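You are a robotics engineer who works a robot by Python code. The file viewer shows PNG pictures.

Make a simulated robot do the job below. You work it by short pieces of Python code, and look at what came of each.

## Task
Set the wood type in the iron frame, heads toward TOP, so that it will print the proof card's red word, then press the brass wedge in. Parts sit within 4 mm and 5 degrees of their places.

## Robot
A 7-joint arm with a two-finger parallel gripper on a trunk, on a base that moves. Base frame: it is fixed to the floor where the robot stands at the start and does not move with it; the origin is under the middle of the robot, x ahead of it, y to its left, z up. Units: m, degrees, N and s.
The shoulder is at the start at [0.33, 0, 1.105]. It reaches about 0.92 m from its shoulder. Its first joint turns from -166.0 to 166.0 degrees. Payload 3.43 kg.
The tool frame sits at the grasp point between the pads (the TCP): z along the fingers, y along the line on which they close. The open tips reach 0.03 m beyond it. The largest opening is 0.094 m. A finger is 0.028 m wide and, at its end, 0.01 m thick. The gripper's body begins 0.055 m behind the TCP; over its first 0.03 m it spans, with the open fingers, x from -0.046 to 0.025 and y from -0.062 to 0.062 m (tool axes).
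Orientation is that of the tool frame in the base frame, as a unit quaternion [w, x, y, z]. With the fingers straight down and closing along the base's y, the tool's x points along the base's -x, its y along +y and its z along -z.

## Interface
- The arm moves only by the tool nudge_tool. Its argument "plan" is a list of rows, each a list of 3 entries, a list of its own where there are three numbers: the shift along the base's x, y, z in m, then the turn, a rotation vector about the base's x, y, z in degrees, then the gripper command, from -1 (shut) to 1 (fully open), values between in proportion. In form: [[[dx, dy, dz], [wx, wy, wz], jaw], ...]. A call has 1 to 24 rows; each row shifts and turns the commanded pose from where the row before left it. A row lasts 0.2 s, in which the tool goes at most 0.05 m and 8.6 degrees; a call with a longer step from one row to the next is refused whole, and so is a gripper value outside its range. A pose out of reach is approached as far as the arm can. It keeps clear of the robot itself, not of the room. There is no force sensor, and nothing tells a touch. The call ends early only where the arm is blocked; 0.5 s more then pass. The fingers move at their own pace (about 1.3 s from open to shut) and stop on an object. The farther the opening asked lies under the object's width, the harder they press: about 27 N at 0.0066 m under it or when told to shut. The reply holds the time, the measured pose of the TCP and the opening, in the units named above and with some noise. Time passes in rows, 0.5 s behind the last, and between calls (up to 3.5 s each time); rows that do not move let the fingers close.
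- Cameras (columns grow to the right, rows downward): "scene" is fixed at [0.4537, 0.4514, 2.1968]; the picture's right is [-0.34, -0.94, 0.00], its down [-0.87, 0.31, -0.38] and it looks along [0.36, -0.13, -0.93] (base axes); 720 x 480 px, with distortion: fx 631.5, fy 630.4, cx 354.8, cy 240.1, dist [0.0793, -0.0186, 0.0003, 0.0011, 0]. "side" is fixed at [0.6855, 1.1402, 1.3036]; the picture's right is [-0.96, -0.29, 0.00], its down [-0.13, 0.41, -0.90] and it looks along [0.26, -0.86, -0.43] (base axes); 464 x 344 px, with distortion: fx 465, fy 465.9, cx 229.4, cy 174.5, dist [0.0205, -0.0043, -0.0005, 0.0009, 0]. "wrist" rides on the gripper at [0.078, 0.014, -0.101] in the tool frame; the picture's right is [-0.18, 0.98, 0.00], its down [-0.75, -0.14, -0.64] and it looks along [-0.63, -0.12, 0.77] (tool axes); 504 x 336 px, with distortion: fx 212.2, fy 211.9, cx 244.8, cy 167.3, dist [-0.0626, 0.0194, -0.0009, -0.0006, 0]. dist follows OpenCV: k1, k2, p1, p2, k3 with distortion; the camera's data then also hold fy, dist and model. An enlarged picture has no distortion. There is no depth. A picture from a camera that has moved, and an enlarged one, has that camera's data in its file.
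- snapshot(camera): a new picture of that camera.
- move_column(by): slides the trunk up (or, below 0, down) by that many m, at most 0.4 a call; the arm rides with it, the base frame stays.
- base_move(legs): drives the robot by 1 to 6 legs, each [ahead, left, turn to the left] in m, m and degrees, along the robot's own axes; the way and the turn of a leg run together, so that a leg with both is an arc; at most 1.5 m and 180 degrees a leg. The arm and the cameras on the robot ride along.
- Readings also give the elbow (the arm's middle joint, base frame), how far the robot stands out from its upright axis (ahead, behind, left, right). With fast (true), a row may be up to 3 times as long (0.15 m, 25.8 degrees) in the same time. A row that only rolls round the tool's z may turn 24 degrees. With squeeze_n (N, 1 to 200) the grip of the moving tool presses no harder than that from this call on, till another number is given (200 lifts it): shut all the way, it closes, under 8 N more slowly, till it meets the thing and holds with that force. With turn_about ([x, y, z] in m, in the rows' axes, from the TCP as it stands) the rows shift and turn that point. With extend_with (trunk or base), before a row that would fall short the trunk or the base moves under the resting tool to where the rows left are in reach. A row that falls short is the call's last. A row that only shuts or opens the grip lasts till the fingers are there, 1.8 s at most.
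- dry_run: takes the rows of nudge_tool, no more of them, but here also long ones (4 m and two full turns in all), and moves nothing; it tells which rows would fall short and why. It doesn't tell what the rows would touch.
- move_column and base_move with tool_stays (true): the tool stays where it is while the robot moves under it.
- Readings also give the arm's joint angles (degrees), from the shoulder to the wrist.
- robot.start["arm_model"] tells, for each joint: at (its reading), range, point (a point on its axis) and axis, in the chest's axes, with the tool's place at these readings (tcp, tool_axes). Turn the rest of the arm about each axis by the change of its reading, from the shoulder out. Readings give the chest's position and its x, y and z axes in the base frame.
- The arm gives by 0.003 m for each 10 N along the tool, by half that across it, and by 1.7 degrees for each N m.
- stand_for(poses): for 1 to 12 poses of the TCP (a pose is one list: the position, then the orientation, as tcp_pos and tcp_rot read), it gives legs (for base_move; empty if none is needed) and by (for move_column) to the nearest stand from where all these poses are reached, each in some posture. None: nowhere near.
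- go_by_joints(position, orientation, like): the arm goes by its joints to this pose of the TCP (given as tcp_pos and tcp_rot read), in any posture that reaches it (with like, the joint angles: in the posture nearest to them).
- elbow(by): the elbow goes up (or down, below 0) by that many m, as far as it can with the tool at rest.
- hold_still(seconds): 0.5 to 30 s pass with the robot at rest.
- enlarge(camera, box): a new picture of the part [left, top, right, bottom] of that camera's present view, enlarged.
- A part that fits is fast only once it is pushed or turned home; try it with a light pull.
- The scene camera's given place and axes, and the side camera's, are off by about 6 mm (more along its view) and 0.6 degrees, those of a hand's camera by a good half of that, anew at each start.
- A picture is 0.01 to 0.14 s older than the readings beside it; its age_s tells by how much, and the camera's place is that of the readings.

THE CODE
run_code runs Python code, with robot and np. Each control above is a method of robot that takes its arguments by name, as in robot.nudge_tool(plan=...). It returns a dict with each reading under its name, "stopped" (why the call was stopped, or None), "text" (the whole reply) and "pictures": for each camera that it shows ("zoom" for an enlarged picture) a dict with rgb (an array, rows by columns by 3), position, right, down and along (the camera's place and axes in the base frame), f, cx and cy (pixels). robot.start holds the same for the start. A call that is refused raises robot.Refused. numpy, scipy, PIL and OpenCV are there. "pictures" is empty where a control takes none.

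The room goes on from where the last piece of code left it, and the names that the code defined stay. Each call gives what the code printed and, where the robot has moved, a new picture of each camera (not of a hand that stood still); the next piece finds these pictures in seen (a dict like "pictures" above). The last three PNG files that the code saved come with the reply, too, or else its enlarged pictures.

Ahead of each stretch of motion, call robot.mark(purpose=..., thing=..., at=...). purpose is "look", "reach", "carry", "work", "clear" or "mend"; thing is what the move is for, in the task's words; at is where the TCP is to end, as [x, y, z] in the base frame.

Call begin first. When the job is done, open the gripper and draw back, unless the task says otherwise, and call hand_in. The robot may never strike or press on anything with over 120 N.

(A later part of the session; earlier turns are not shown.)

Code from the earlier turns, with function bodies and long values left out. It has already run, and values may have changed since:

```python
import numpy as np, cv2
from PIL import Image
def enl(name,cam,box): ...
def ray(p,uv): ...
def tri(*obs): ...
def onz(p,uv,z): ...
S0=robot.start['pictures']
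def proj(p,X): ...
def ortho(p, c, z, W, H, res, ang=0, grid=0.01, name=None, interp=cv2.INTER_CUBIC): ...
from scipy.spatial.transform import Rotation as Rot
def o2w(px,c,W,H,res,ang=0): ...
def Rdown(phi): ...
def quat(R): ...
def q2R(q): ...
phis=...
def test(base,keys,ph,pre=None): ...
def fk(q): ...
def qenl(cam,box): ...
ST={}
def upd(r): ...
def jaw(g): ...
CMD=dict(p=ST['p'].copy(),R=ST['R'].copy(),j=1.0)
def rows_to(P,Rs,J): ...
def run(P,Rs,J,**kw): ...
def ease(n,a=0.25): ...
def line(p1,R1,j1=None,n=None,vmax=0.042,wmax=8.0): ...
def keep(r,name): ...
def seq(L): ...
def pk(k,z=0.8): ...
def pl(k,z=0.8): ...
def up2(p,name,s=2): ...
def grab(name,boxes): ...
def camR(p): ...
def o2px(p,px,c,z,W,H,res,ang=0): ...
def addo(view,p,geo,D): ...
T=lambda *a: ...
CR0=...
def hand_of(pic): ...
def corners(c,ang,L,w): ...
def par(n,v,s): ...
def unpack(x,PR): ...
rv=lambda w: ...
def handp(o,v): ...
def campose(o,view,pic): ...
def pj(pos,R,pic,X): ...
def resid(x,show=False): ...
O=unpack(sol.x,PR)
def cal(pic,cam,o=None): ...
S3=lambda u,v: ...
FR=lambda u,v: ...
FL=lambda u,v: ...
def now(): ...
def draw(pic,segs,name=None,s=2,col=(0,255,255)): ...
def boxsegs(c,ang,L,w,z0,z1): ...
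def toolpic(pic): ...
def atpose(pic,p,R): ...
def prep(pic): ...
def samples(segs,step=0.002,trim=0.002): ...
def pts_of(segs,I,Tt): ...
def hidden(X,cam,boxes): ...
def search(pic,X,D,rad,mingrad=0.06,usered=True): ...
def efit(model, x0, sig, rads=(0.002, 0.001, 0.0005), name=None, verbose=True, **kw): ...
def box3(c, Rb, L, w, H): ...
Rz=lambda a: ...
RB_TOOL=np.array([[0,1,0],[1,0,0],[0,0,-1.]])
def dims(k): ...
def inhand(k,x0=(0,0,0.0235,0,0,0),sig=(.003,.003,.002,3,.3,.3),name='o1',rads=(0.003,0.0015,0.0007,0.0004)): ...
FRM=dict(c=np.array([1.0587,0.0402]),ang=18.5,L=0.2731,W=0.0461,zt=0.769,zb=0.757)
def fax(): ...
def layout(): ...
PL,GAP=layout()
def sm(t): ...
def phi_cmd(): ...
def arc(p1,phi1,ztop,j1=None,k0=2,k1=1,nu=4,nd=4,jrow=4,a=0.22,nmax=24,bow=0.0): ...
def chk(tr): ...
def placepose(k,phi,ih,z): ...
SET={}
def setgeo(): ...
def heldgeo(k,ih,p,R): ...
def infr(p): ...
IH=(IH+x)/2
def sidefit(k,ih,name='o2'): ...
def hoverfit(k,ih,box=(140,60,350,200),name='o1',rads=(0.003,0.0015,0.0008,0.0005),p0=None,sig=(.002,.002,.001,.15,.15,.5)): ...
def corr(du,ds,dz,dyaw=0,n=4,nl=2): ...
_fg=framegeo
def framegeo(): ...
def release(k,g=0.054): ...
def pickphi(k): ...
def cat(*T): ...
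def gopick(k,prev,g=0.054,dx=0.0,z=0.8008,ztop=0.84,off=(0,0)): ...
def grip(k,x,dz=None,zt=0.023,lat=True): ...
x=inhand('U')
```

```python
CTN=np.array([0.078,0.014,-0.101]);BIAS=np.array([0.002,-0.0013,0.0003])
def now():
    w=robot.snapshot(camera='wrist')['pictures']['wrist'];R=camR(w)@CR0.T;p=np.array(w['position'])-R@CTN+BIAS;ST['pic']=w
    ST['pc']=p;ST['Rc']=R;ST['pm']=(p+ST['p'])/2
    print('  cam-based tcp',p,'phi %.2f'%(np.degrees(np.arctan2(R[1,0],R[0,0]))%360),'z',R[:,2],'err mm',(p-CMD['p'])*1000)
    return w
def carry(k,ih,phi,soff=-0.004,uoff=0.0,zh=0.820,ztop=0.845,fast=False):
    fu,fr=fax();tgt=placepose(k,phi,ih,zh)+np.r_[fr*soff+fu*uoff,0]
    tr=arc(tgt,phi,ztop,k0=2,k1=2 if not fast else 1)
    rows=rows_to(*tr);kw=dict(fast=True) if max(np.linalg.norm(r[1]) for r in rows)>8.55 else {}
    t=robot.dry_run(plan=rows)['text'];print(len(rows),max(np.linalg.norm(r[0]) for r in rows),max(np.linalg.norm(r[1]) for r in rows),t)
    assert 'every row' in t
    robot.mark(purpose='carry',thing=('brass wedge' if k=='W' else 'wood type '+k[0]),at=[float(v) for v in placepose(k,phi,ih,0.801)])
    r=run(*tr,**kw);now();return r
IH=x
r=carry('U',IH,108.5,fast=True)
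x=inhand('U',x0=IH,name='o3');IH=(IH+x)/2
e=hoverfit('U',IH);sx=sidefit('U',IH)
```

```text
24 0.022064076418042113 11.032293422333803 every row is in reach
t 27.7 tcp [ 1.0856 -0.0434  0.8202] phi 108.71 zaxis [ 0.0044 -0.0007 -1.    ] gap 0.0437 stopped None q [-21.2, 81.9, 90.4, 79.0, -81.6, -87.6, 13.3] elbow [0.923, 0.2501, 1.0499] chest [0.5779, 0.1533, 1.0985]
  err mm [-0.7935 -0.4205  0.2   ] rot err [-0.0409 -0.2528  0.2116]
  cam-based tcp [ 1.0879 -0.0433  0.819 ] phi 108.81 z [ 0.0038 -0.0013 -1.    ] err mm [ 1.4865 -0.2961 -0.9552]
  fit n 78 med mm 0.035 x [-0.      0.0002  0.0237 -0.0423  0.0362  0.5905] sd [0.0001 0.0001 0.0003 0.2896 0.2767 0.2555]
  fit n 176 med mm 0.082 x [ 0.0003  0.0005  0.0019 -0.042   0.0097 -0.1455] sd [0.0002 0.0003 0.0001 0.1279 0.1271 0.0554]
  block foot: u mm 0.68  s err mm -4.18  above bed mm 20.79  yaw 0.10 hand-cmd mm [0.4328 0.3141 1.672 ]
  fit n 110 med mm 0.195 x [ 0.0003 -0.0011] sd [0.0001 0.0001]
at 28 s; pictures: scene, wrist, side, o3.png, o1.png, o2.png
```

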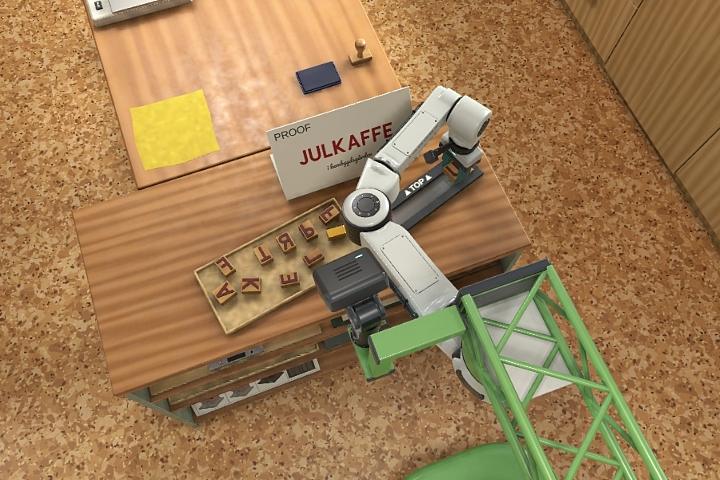

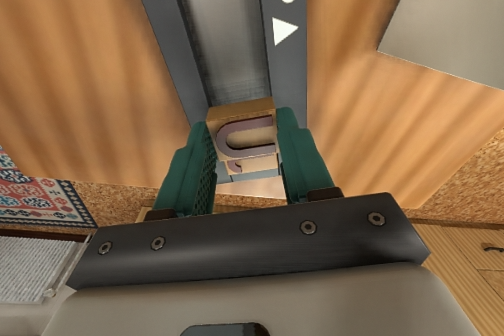

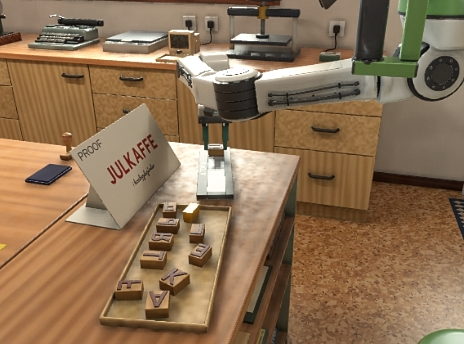

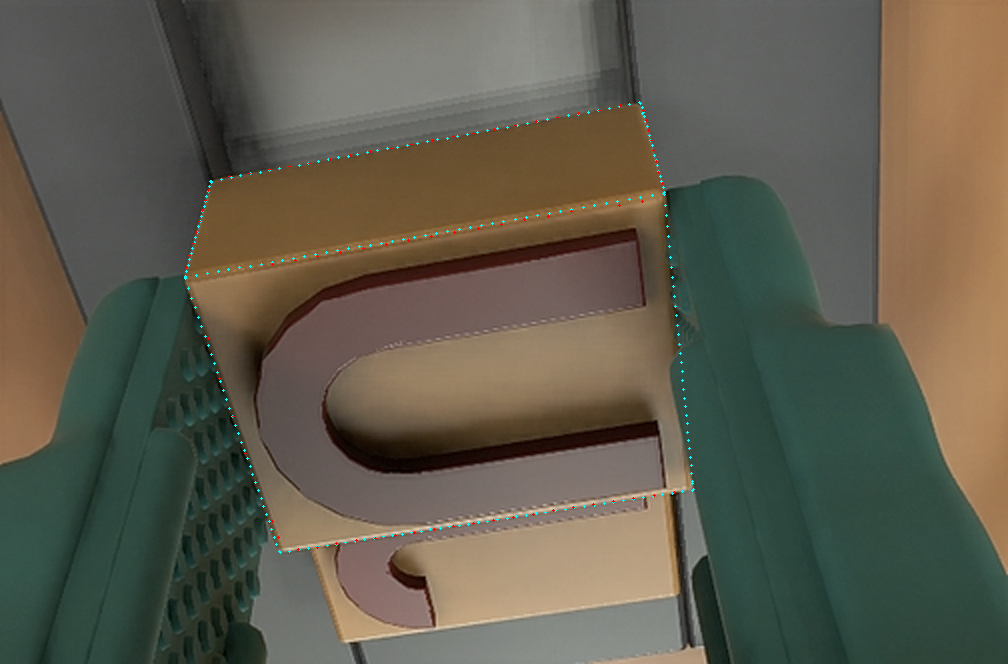

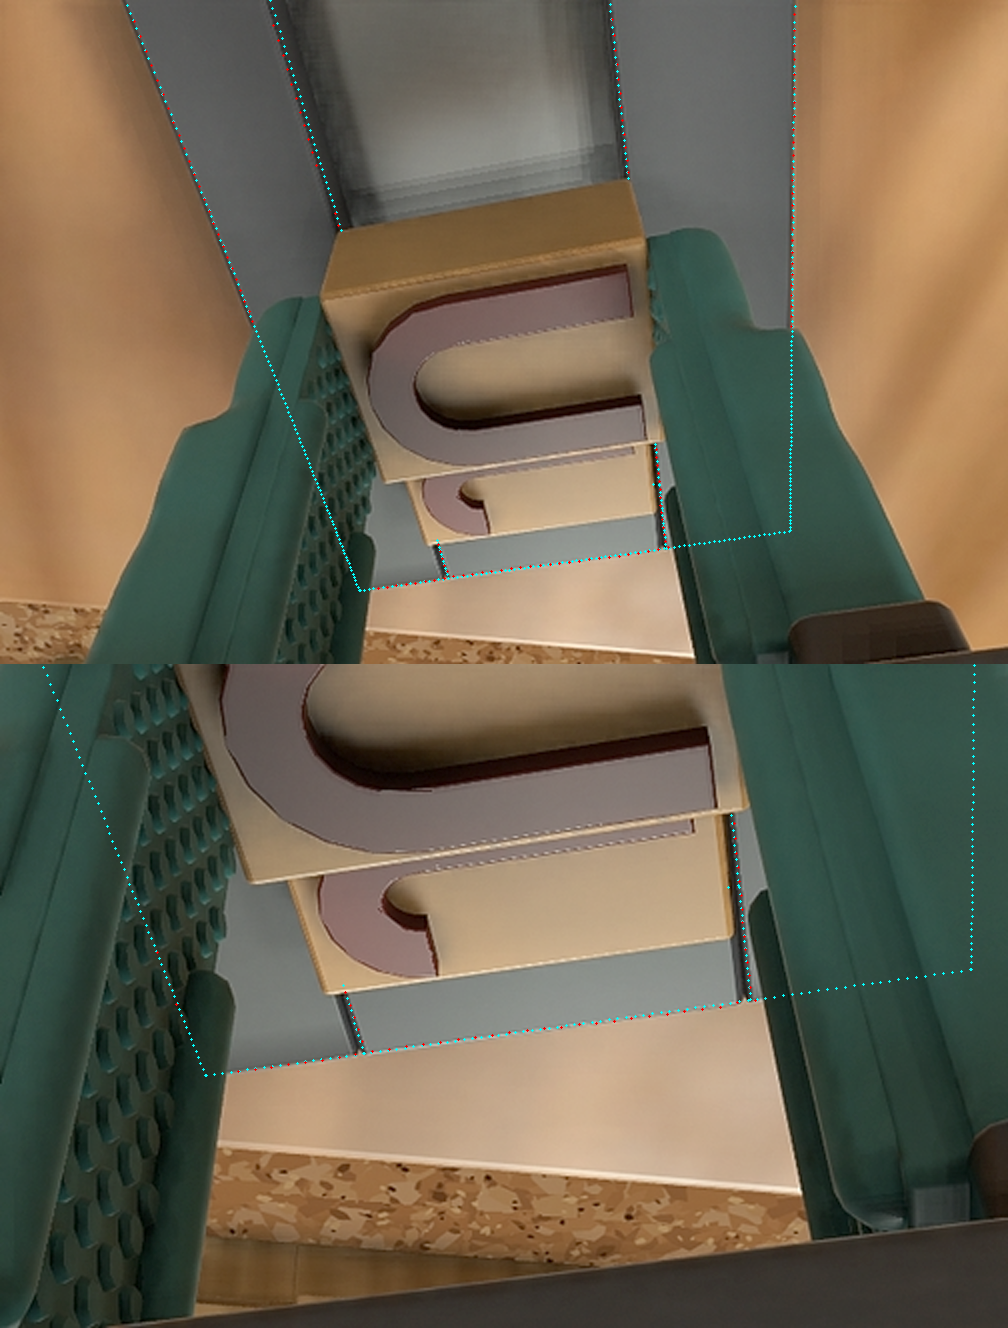

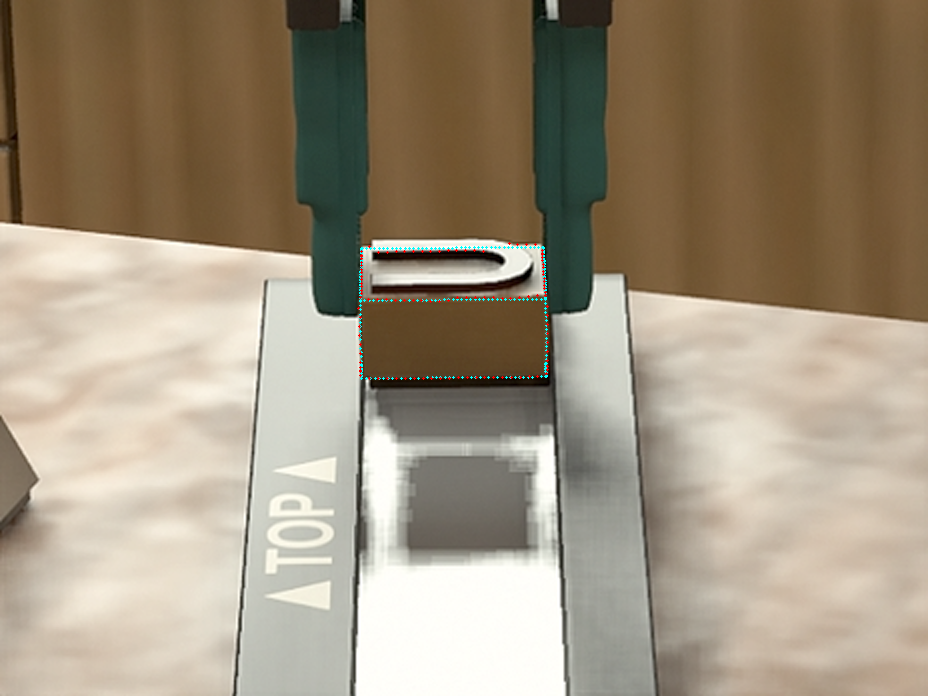

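```python
def zoomat(cam,X,w=60):
    c=proj(cal(S0[cam],cam),X);h=w*(2/3 if cam=='scene' else 0.75)
    pic=prep(cal(qenl(cam,[c[0]-w,c[1]-h,c[0]+w,c[1]+h]),cam));return pic
def jointfit(k,ih,name='o1',p0=None,rads=(0.002,0.001,0.0006),usescene=True):
    w1=prep(qenl('wrist',(120,10,370,177)));w2=prep(qenl('wrist',[190,135,310,215]))
    S,occ=framegeo();SS,oc2=setgeo();p0=ST['pv'] if p0 is None else p0
    R0=Rot.from_matrix([ST['R'],ST['Rc']]).mean().as_matrix();X=p0+R0@ih[:3]
    sd=zoomat('side',X,38);sd['_teal'][:]=False;sc=zoomat('scene',X,40)
    fu,fr=fax()
    def pose(x): return p0+x[:3],rv(np.radians(x[3:6]))@R0
    def model(x):
        p,R=pose(x);hs,hb=heldgeo(k,ih,p,R)
        body=(p+R@np.array([-0.0105,0,-0.088]),R,np.array([0.037,0.065,0.035]))
        fing=[(p+R@np.array([0,g*0.0275,-0.012]),R,np.array([0.014,0.0052,0.042])) for g in(1,-1)]
        oo=occ+oc2+[body,hb];sg=S+sum(SS,[])
        sd2=dict(sd,position=sd['position']-np.r_[fu*x[6],0])
        M=[(atpose(w1,p,R),sg,oo+fing),(atpose(w2,p,R),sg,oo+fing),(sd2,hs,oo)]
        if usescene: M.append((sc,hs,oo+fing))
        return M
    x=efit(model,np.zeros(7),[.002,.002,.001,.15,.15,.5,.0001],rads,name,usered=False)
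    p,R=pose(x);ST['pv']=p;ST['Rv']=R
    Rb=R@rv(np.radians([ih[4],ih[5],0]))@Rz(ih[3])@RB_TOOL;bot=p+R@ih[:3]-Rb[:,2]*dims(k)[2]
    yaw=(np.degrees(np.arctan2(Rb[1,0],Rb[0,0]))-FRM['ang']+90)%180-90;f=infr(bot)
    out=np.array([f[0],f[1]-PL[k],f[2]-FRM['zb'],yaw])
    print('  JOINT foot: u mm %.2f  s err mm %.2f  above bed mm %.2f  yaw %.2f'%(*(out[:3]*1000),yaw),'hand-cmd mm',(p-CMD['p'])*1000)
    if name:
        im=np.array(Image.open(name+'.png'));a=im[:1328,:1008];b=im[1328:]
        Image.fromarray(a).save(name+'.png');Image.fromarray(b).save(name+'b.png')
    return out
e=jointfit('U',IH)
```

```text
fit n 438 med mm 0.136 x [ 0.0003 -0.0002 -0.0012 -0.0361  0.0018 -0.1355  0.0001] sd [0.0001 0.0001 0.0001 0.0674 0.0964 0.0409 0.0001]
  JOINT foot: u mm 0.91  s err mm -3.91  above bed mm 19.61  yaw 0.11 hand-cmd mm [0.7325 0.1287 0.4884]
at 28 s; pictures: o1.png, o1b.png
```

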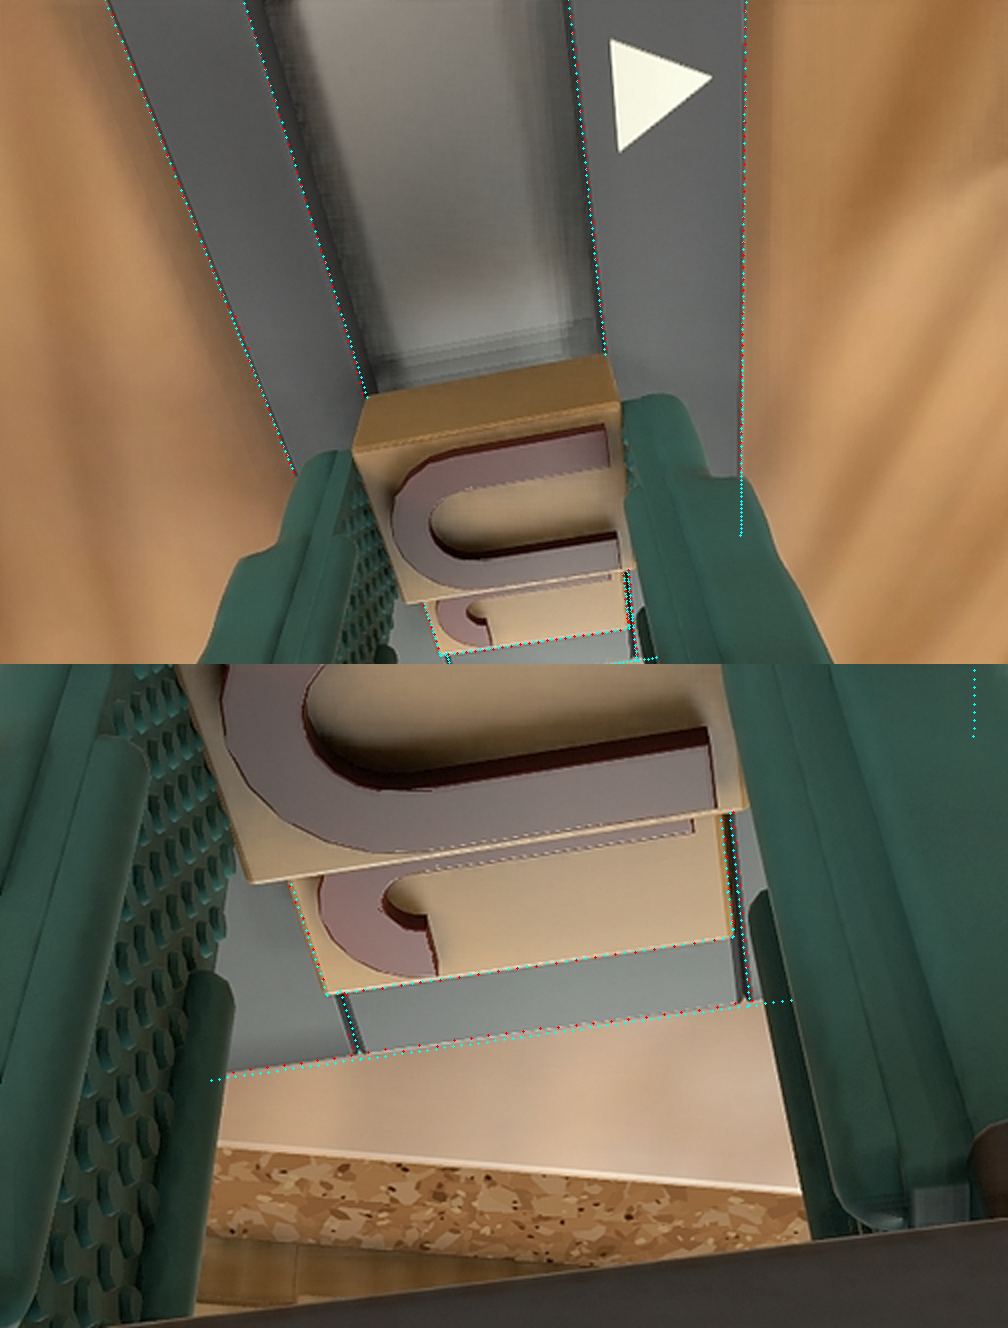

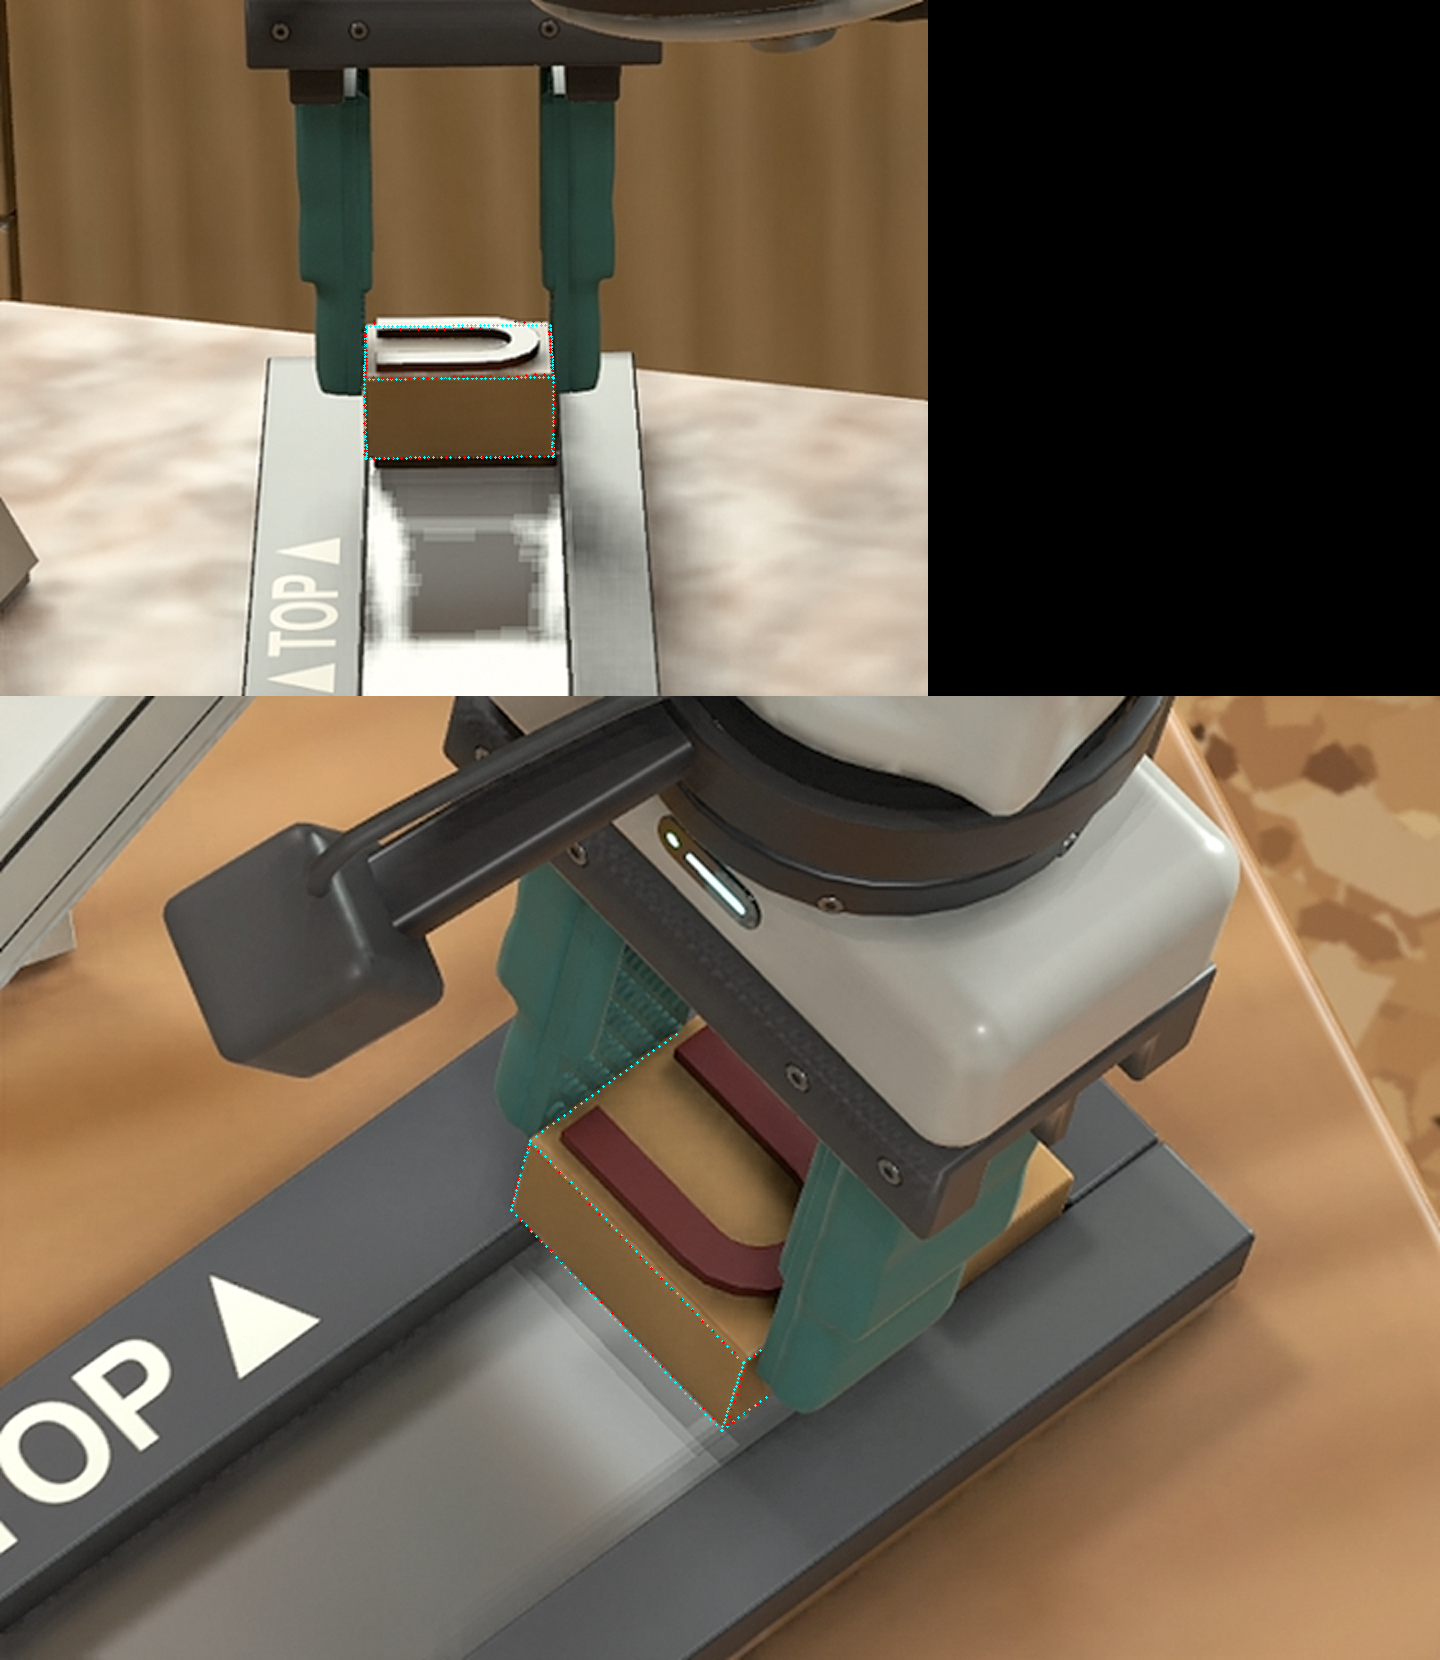

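```python
def measure(k,ih,step,name='o1'):
    return jointfit(k,ih,name=name,p0=ST['pv']+step)
def stepto(k,ih,e,ztarget,starget,n,nl,name='o1'):
    p0=CMD['p'].copy()
    r=run(*corr(-e[0],starget-e[1],ztarget-e[2],dyaw=-e[3] if abs(e[3])>0.4 else 0,n=n,nl=nl));now()
    return measure(k,ih,CMD['p']-p0,name)
e=stepto('U',IH,e,0.0138,-0.002,3,2,None)
if abs(e[0])<0.0006:
    e=stepto('U',IH,e,0.0005,0.0,4,4)
```

```text
t 28.7 tcp [ 1.085  -0.0449  0.8124] phi 108.71 zaxis [ 0.0056  0.0009 -1.    ] gap 0.0437 stopped None q [-21.0, 81.3, 90.7, 78.8, -81.0, -87.2, 13.2] elbow [0.9254, 0.2499, 1.0453] chest [0.5779, 0.1534, 1.0985]
  err mm [-1.1336  0.1777 -1.7932] rot err [ 0.0521 -0.3198  0.2116]
  cam-based tcp [ 1.0871 -0.045   0.8136] phi 108.80 z [ 0.0021 -0.0012 -1.    ] err mm [ 0.9712  0.1108 -0.5764]
  fit n 420 med mm 0.125 x [-0.0001  0.001  -0.0009 -0.2986 -0.0525  0.2656  0.0001] sd [0.0001 0.0001 0.0001 0.0617 0.0967 0.0462 0.0001]
  JOINT foot: u mm 0.21  s err mm -2.83  above bed mm 12.88  yaw 0.51 hand-cmd mm [ 0.6413  1.1403 -0.4289]
t 29.7 tcp [ 1.086  -0.0477  0.8011] phi 108.39 zaxis [ 0.0016 -0.0012 -1.    ] gap 0.0437 stopped None q [-20.5, 80.2, 91.2, 77.9, -80.1, -86.5, 13.9] elbow [0.9254, 0.2443, 1.0382] chest [0.5779, 0.1534, 1.0986]
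  err mm [-0.8295  0.1248 -0.7104] rot err [-0.0674 -0.0927  0.4052]
  cam-based tcp [ 1.0876 -0.0478  0.8012] phi 108.32 z [-0.0002 -0.0011 -1.    ] err mm [ 0.7793  0.0678 -0.627 ]
  fit n 397 med mm 0.114 x [-0.0006  0.0007  0.0004 -0.2878 -0.1315  0.0721  0.    ] sd [0.0001 0.0001 0.0001 0.0695 0.1038 0.0546 0.0001]
  JOINT foot: u mm -0.40  s err mm -0.83  above bed mm 0.88  yaw -0.08 hand-cmd mm [ 0.076   1.8348 -0.0468]
at 30 s; pictures: scene, wrist, side, o1.png, o1b.png
```

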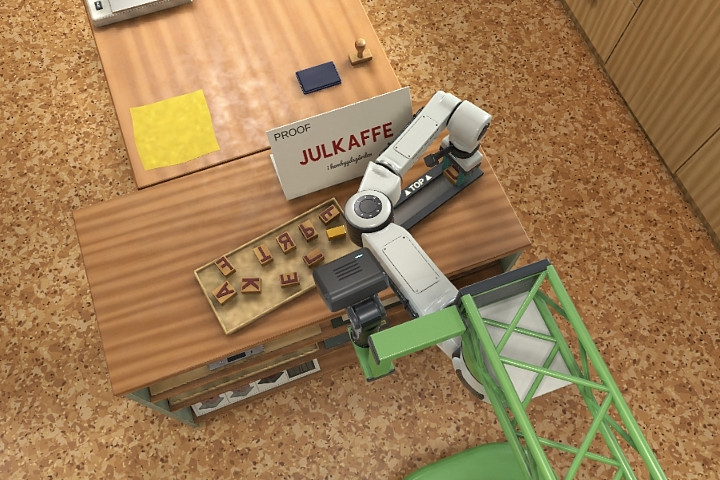

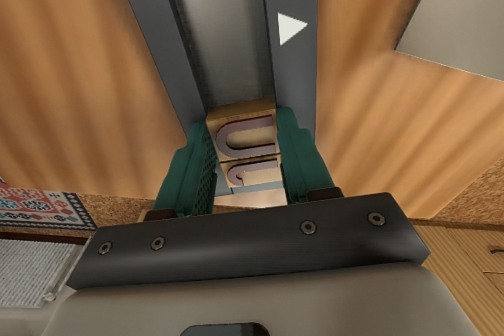

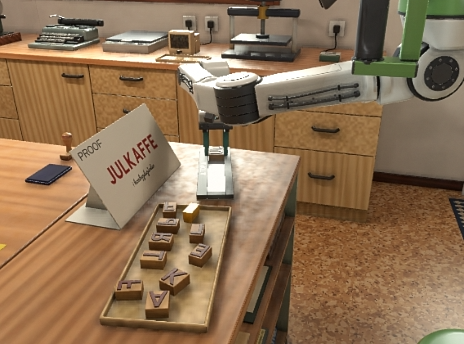

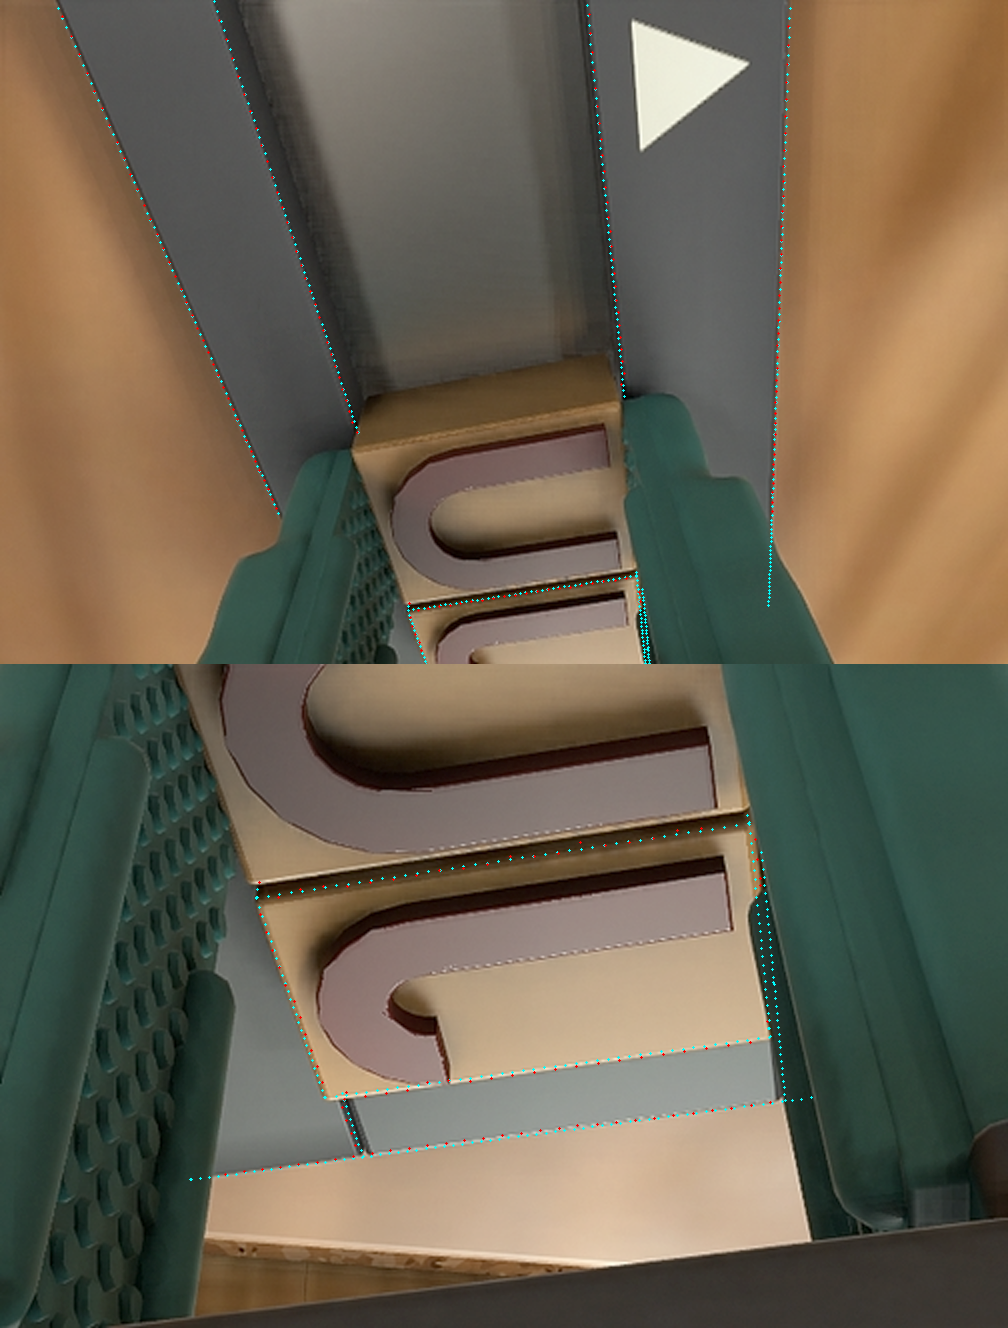

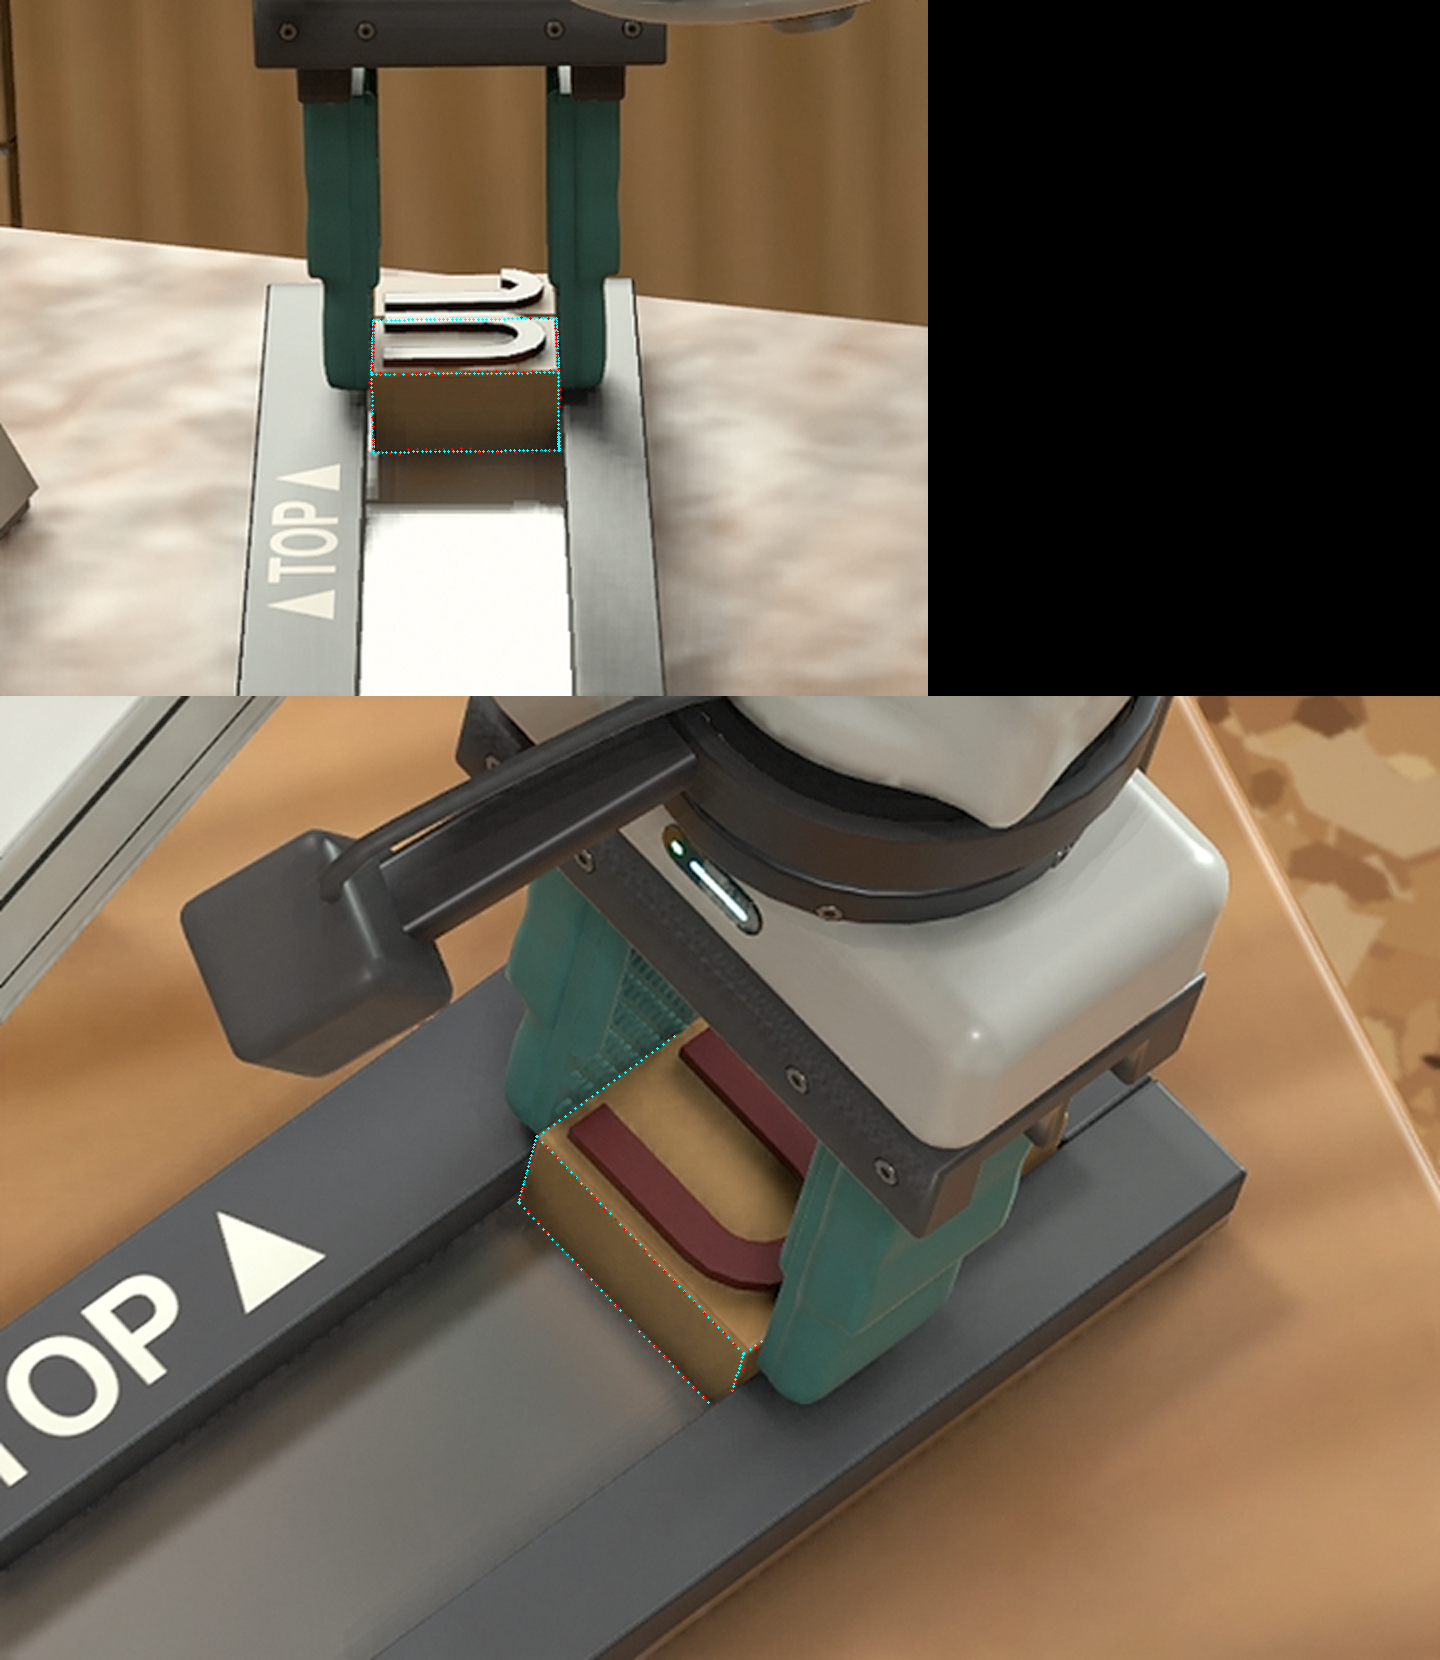

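```python
def fitset(keys,name='o2'):
    fu,fr=fax();smid=np.mean([SET[k][1] for k in keys])
    pic=zoomat('scene',np.r_[FRM['c']+fr*smid,0.777],60 if len(SET)>3 else 40)
    x0=np.concatenate([SET[k] for k in keys])
    def model(x):
        for i,k in enumerate(keys): SET[k]=tuple(x[3*i:3*i+3])
        SS,oc=setgeo();ks=list(SET);return [(pic,sum([SS[ks.index(k)] for k in keys],[]),oc+framegeo()[1])]
    x=efit(model,x0,[.001,.001,1]*len(keys),(0.001,0.0006),name,verbose=False);model(x)
    for k in SET: print('  ',k,'u %.2f  s err %.2f  yaw %.2f'%(SET[k][0]*1e3,(SET[k][1]-PL[k])*1e3,SET[k][2]))
SET['U']=(e[0],PL['U']+e[1],e[3])
r=gopick('L','U',z=0.802)
x=inhand('L')
fitset(['J','U'])
```

```text
t 30.4 tcp [ 1.0863 -0.0473  0.8007] phi 107.82 zaxis [ 0.0012  0.0016 -1.    ] gap 0.0539 stopped None q [-20.5, 80.2, 91.2, 77.8, -80.2, -86.5, 14.6] elbow [0.924, 0.2461, 1.0375] chest [0.5779, 0.1533, 1.0985]
  err mm [-0.5295  0.5248 -1.1104] rot err [ 0.0927 -0.0674 -0.1677]
18 rows; max step 0.038384354411553384 7.817361721542493 every row is in reach
t 34.5 tcp [0.9932 0.361  0.8013] phi 193.55 zaxis [ 0.0042 -0.0015 -1.    ] gap 0.0539 stopped None q [-77.6, 78.4, 92.4, 97.2, -78.0, -88.4, -33.4] elbow [0.6825, 0.5012, 1.0248] chest [0.5778, 0.1535, 1.0982]
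  err mm [-1.3375 -0.0455 -0.7   ] rot err [-0.0872 -0.241   0.2014]
  cam-based tcp [0.9935 0.3602 0.8011] phi 193.47 z [ 0.0024 -0.0017 -1.    ] err mm [-1.0776 -0.8563 -0.9154]
  fit n 97 med mm 0.062 x [ 0.0001  0.0007  0.0231 -0.0026 -0.0292  0.2465] sd [0.0002 0.0001 0.0003 0.2716 0.2776 0.2185]
   J u -0.10  s err 0.72  yaw 0.10
   U u -0.06  s err -0.42  yaw -0.38
at 34 s; pictures: scene, wrist, side, o1.png, o2.png
```

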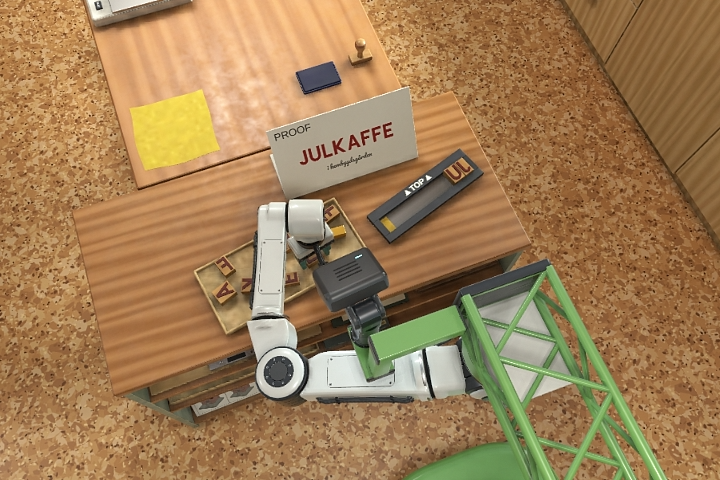

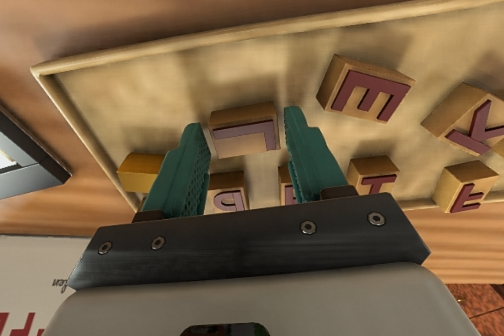

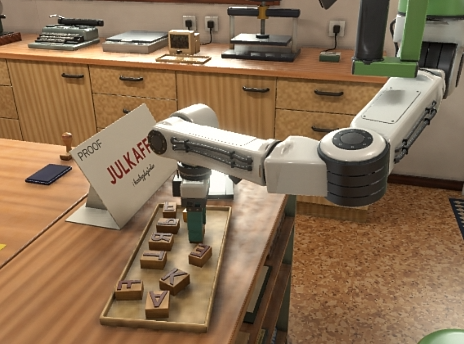

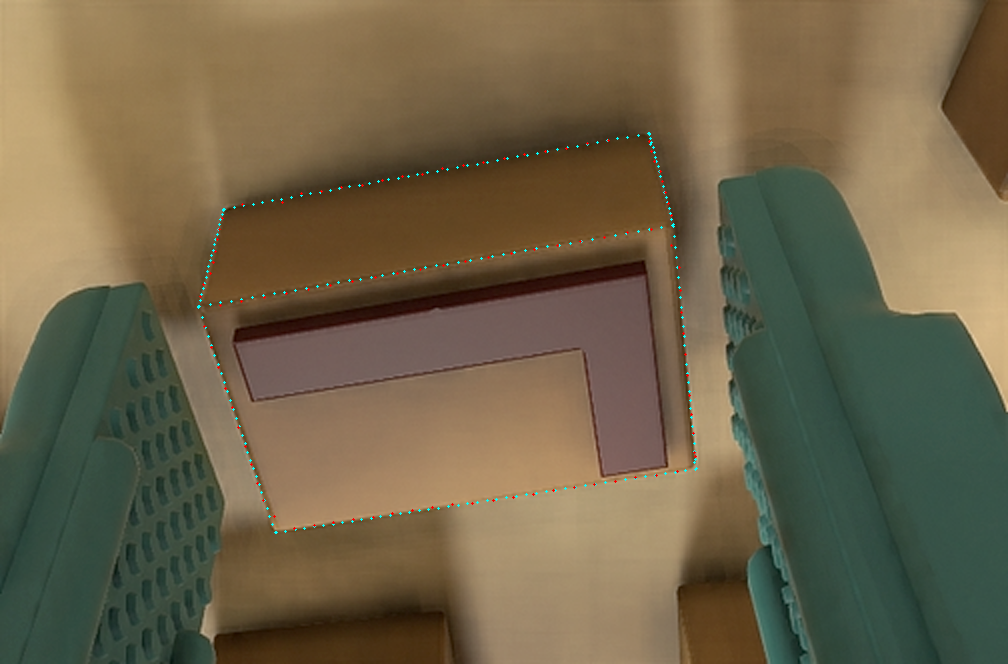

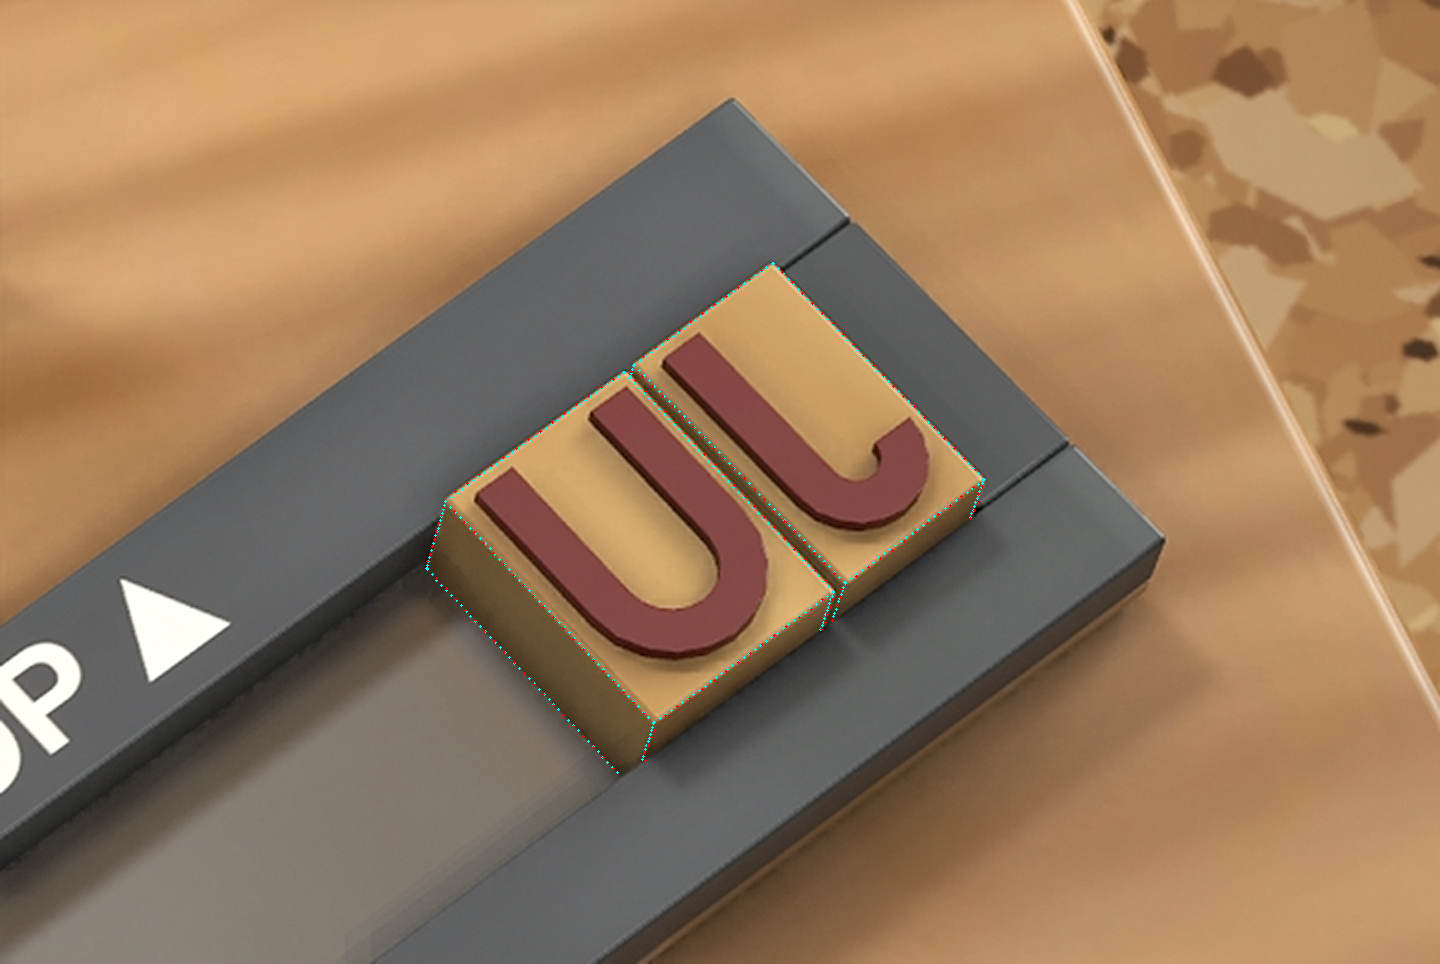

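```python
r=grip('L',x)
assert 0.042<ST['gap']<0.046
IH=inhand('L',name=None)
r=carry('L',IH,288.5,uoff=-0.001,zh=0.8165)
x=inhand('L',x0=IH,name=None);IH=(IH+x)/2
e=jointfit('L',IH,p0=(ST['pm']+CMD['p']+[0.0007,0.001,0])/2,rads=(0.003,0.002,0.001,0.0006))
```

```text
t 35.2 tcp [0.9933 0.3614 0.8011] phi 193.44 zaxis [ 0.0022 -0.0018 -1.    ] gap 0.044 stopped None q [-77.5, 78.4, 92.5, 97.1, -78.0, -88.4, -33.3] elbow [0.6819, 0.4983, 1.0257] chest [0.5779, 0.1535, 1.0982]
  err mm [-1.2375  0.3545 -0.9   ] rot err [-0.1005 -0.1272  0.0876]
  cam-based tcp [0.9935 0.3607 0.8008] phi 193.47 z [ 0.0012 -0.0016 -1.    ] err mm [-0.9994 -0.3581 -1.2112]
  fit n 85 med mm 0.069 x [ 0.0001  0.0001  0.0228  0.1216 -0.0367  0.1887] sd [0.0002 0.0001 0.0003 0.2788 0.286  0.2228]
19 0.03275814039104459 8.132294610138901 every row is in reach
t 39.3 tcp [ 1.0751 -0.0136  0.8153] phi 288.23 zaxis [-0.0021  0.004  -1.    ] gap 0.0436 stopped None q [-25.8, 73.8, 82.0, 84.0, -72.6, -95.9, -164.3] elbow [0.907, 0.2766, 1.0034] chest [0.579, 0.1529, 1.1001]
  err mm [-0.6712 -0.0828 -1.2   ] rot err [ 0.227   0.1191 -0.2682]
  cam-based tcp [ 1.0754 -0.0139  0.8148] phi 288.34 z [-0.0025  0.002  -1.    ] err mm [-0.3762 -0.3401 -1.7164]
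  fit n 79 med mm 0.070 x [-0.0001  0.0002  0.0231  0.2242 -0.0497  0.3621] sd [0.0002 0.0001 0.0003 0.3329 0.2833 0.2772]
  fit n 416 med mm 0.124 x [ 0.0003  0.0015 -0.0003 -0.0871  0.0196  0.0202  0.0001] sd [0.0001 0.0001 0.0001 0.1045 0.0969 0.0338 0.0001]
  JOINT foot: u mm -0.15  s err mm -5.82  above bed mm 15.37  yaw -0.37 hand-cmd mm [ 0.3645  1.9176 -1.0575]
at 39 s; pictures: scene, wrist, side, o1.png, o1b.png
```

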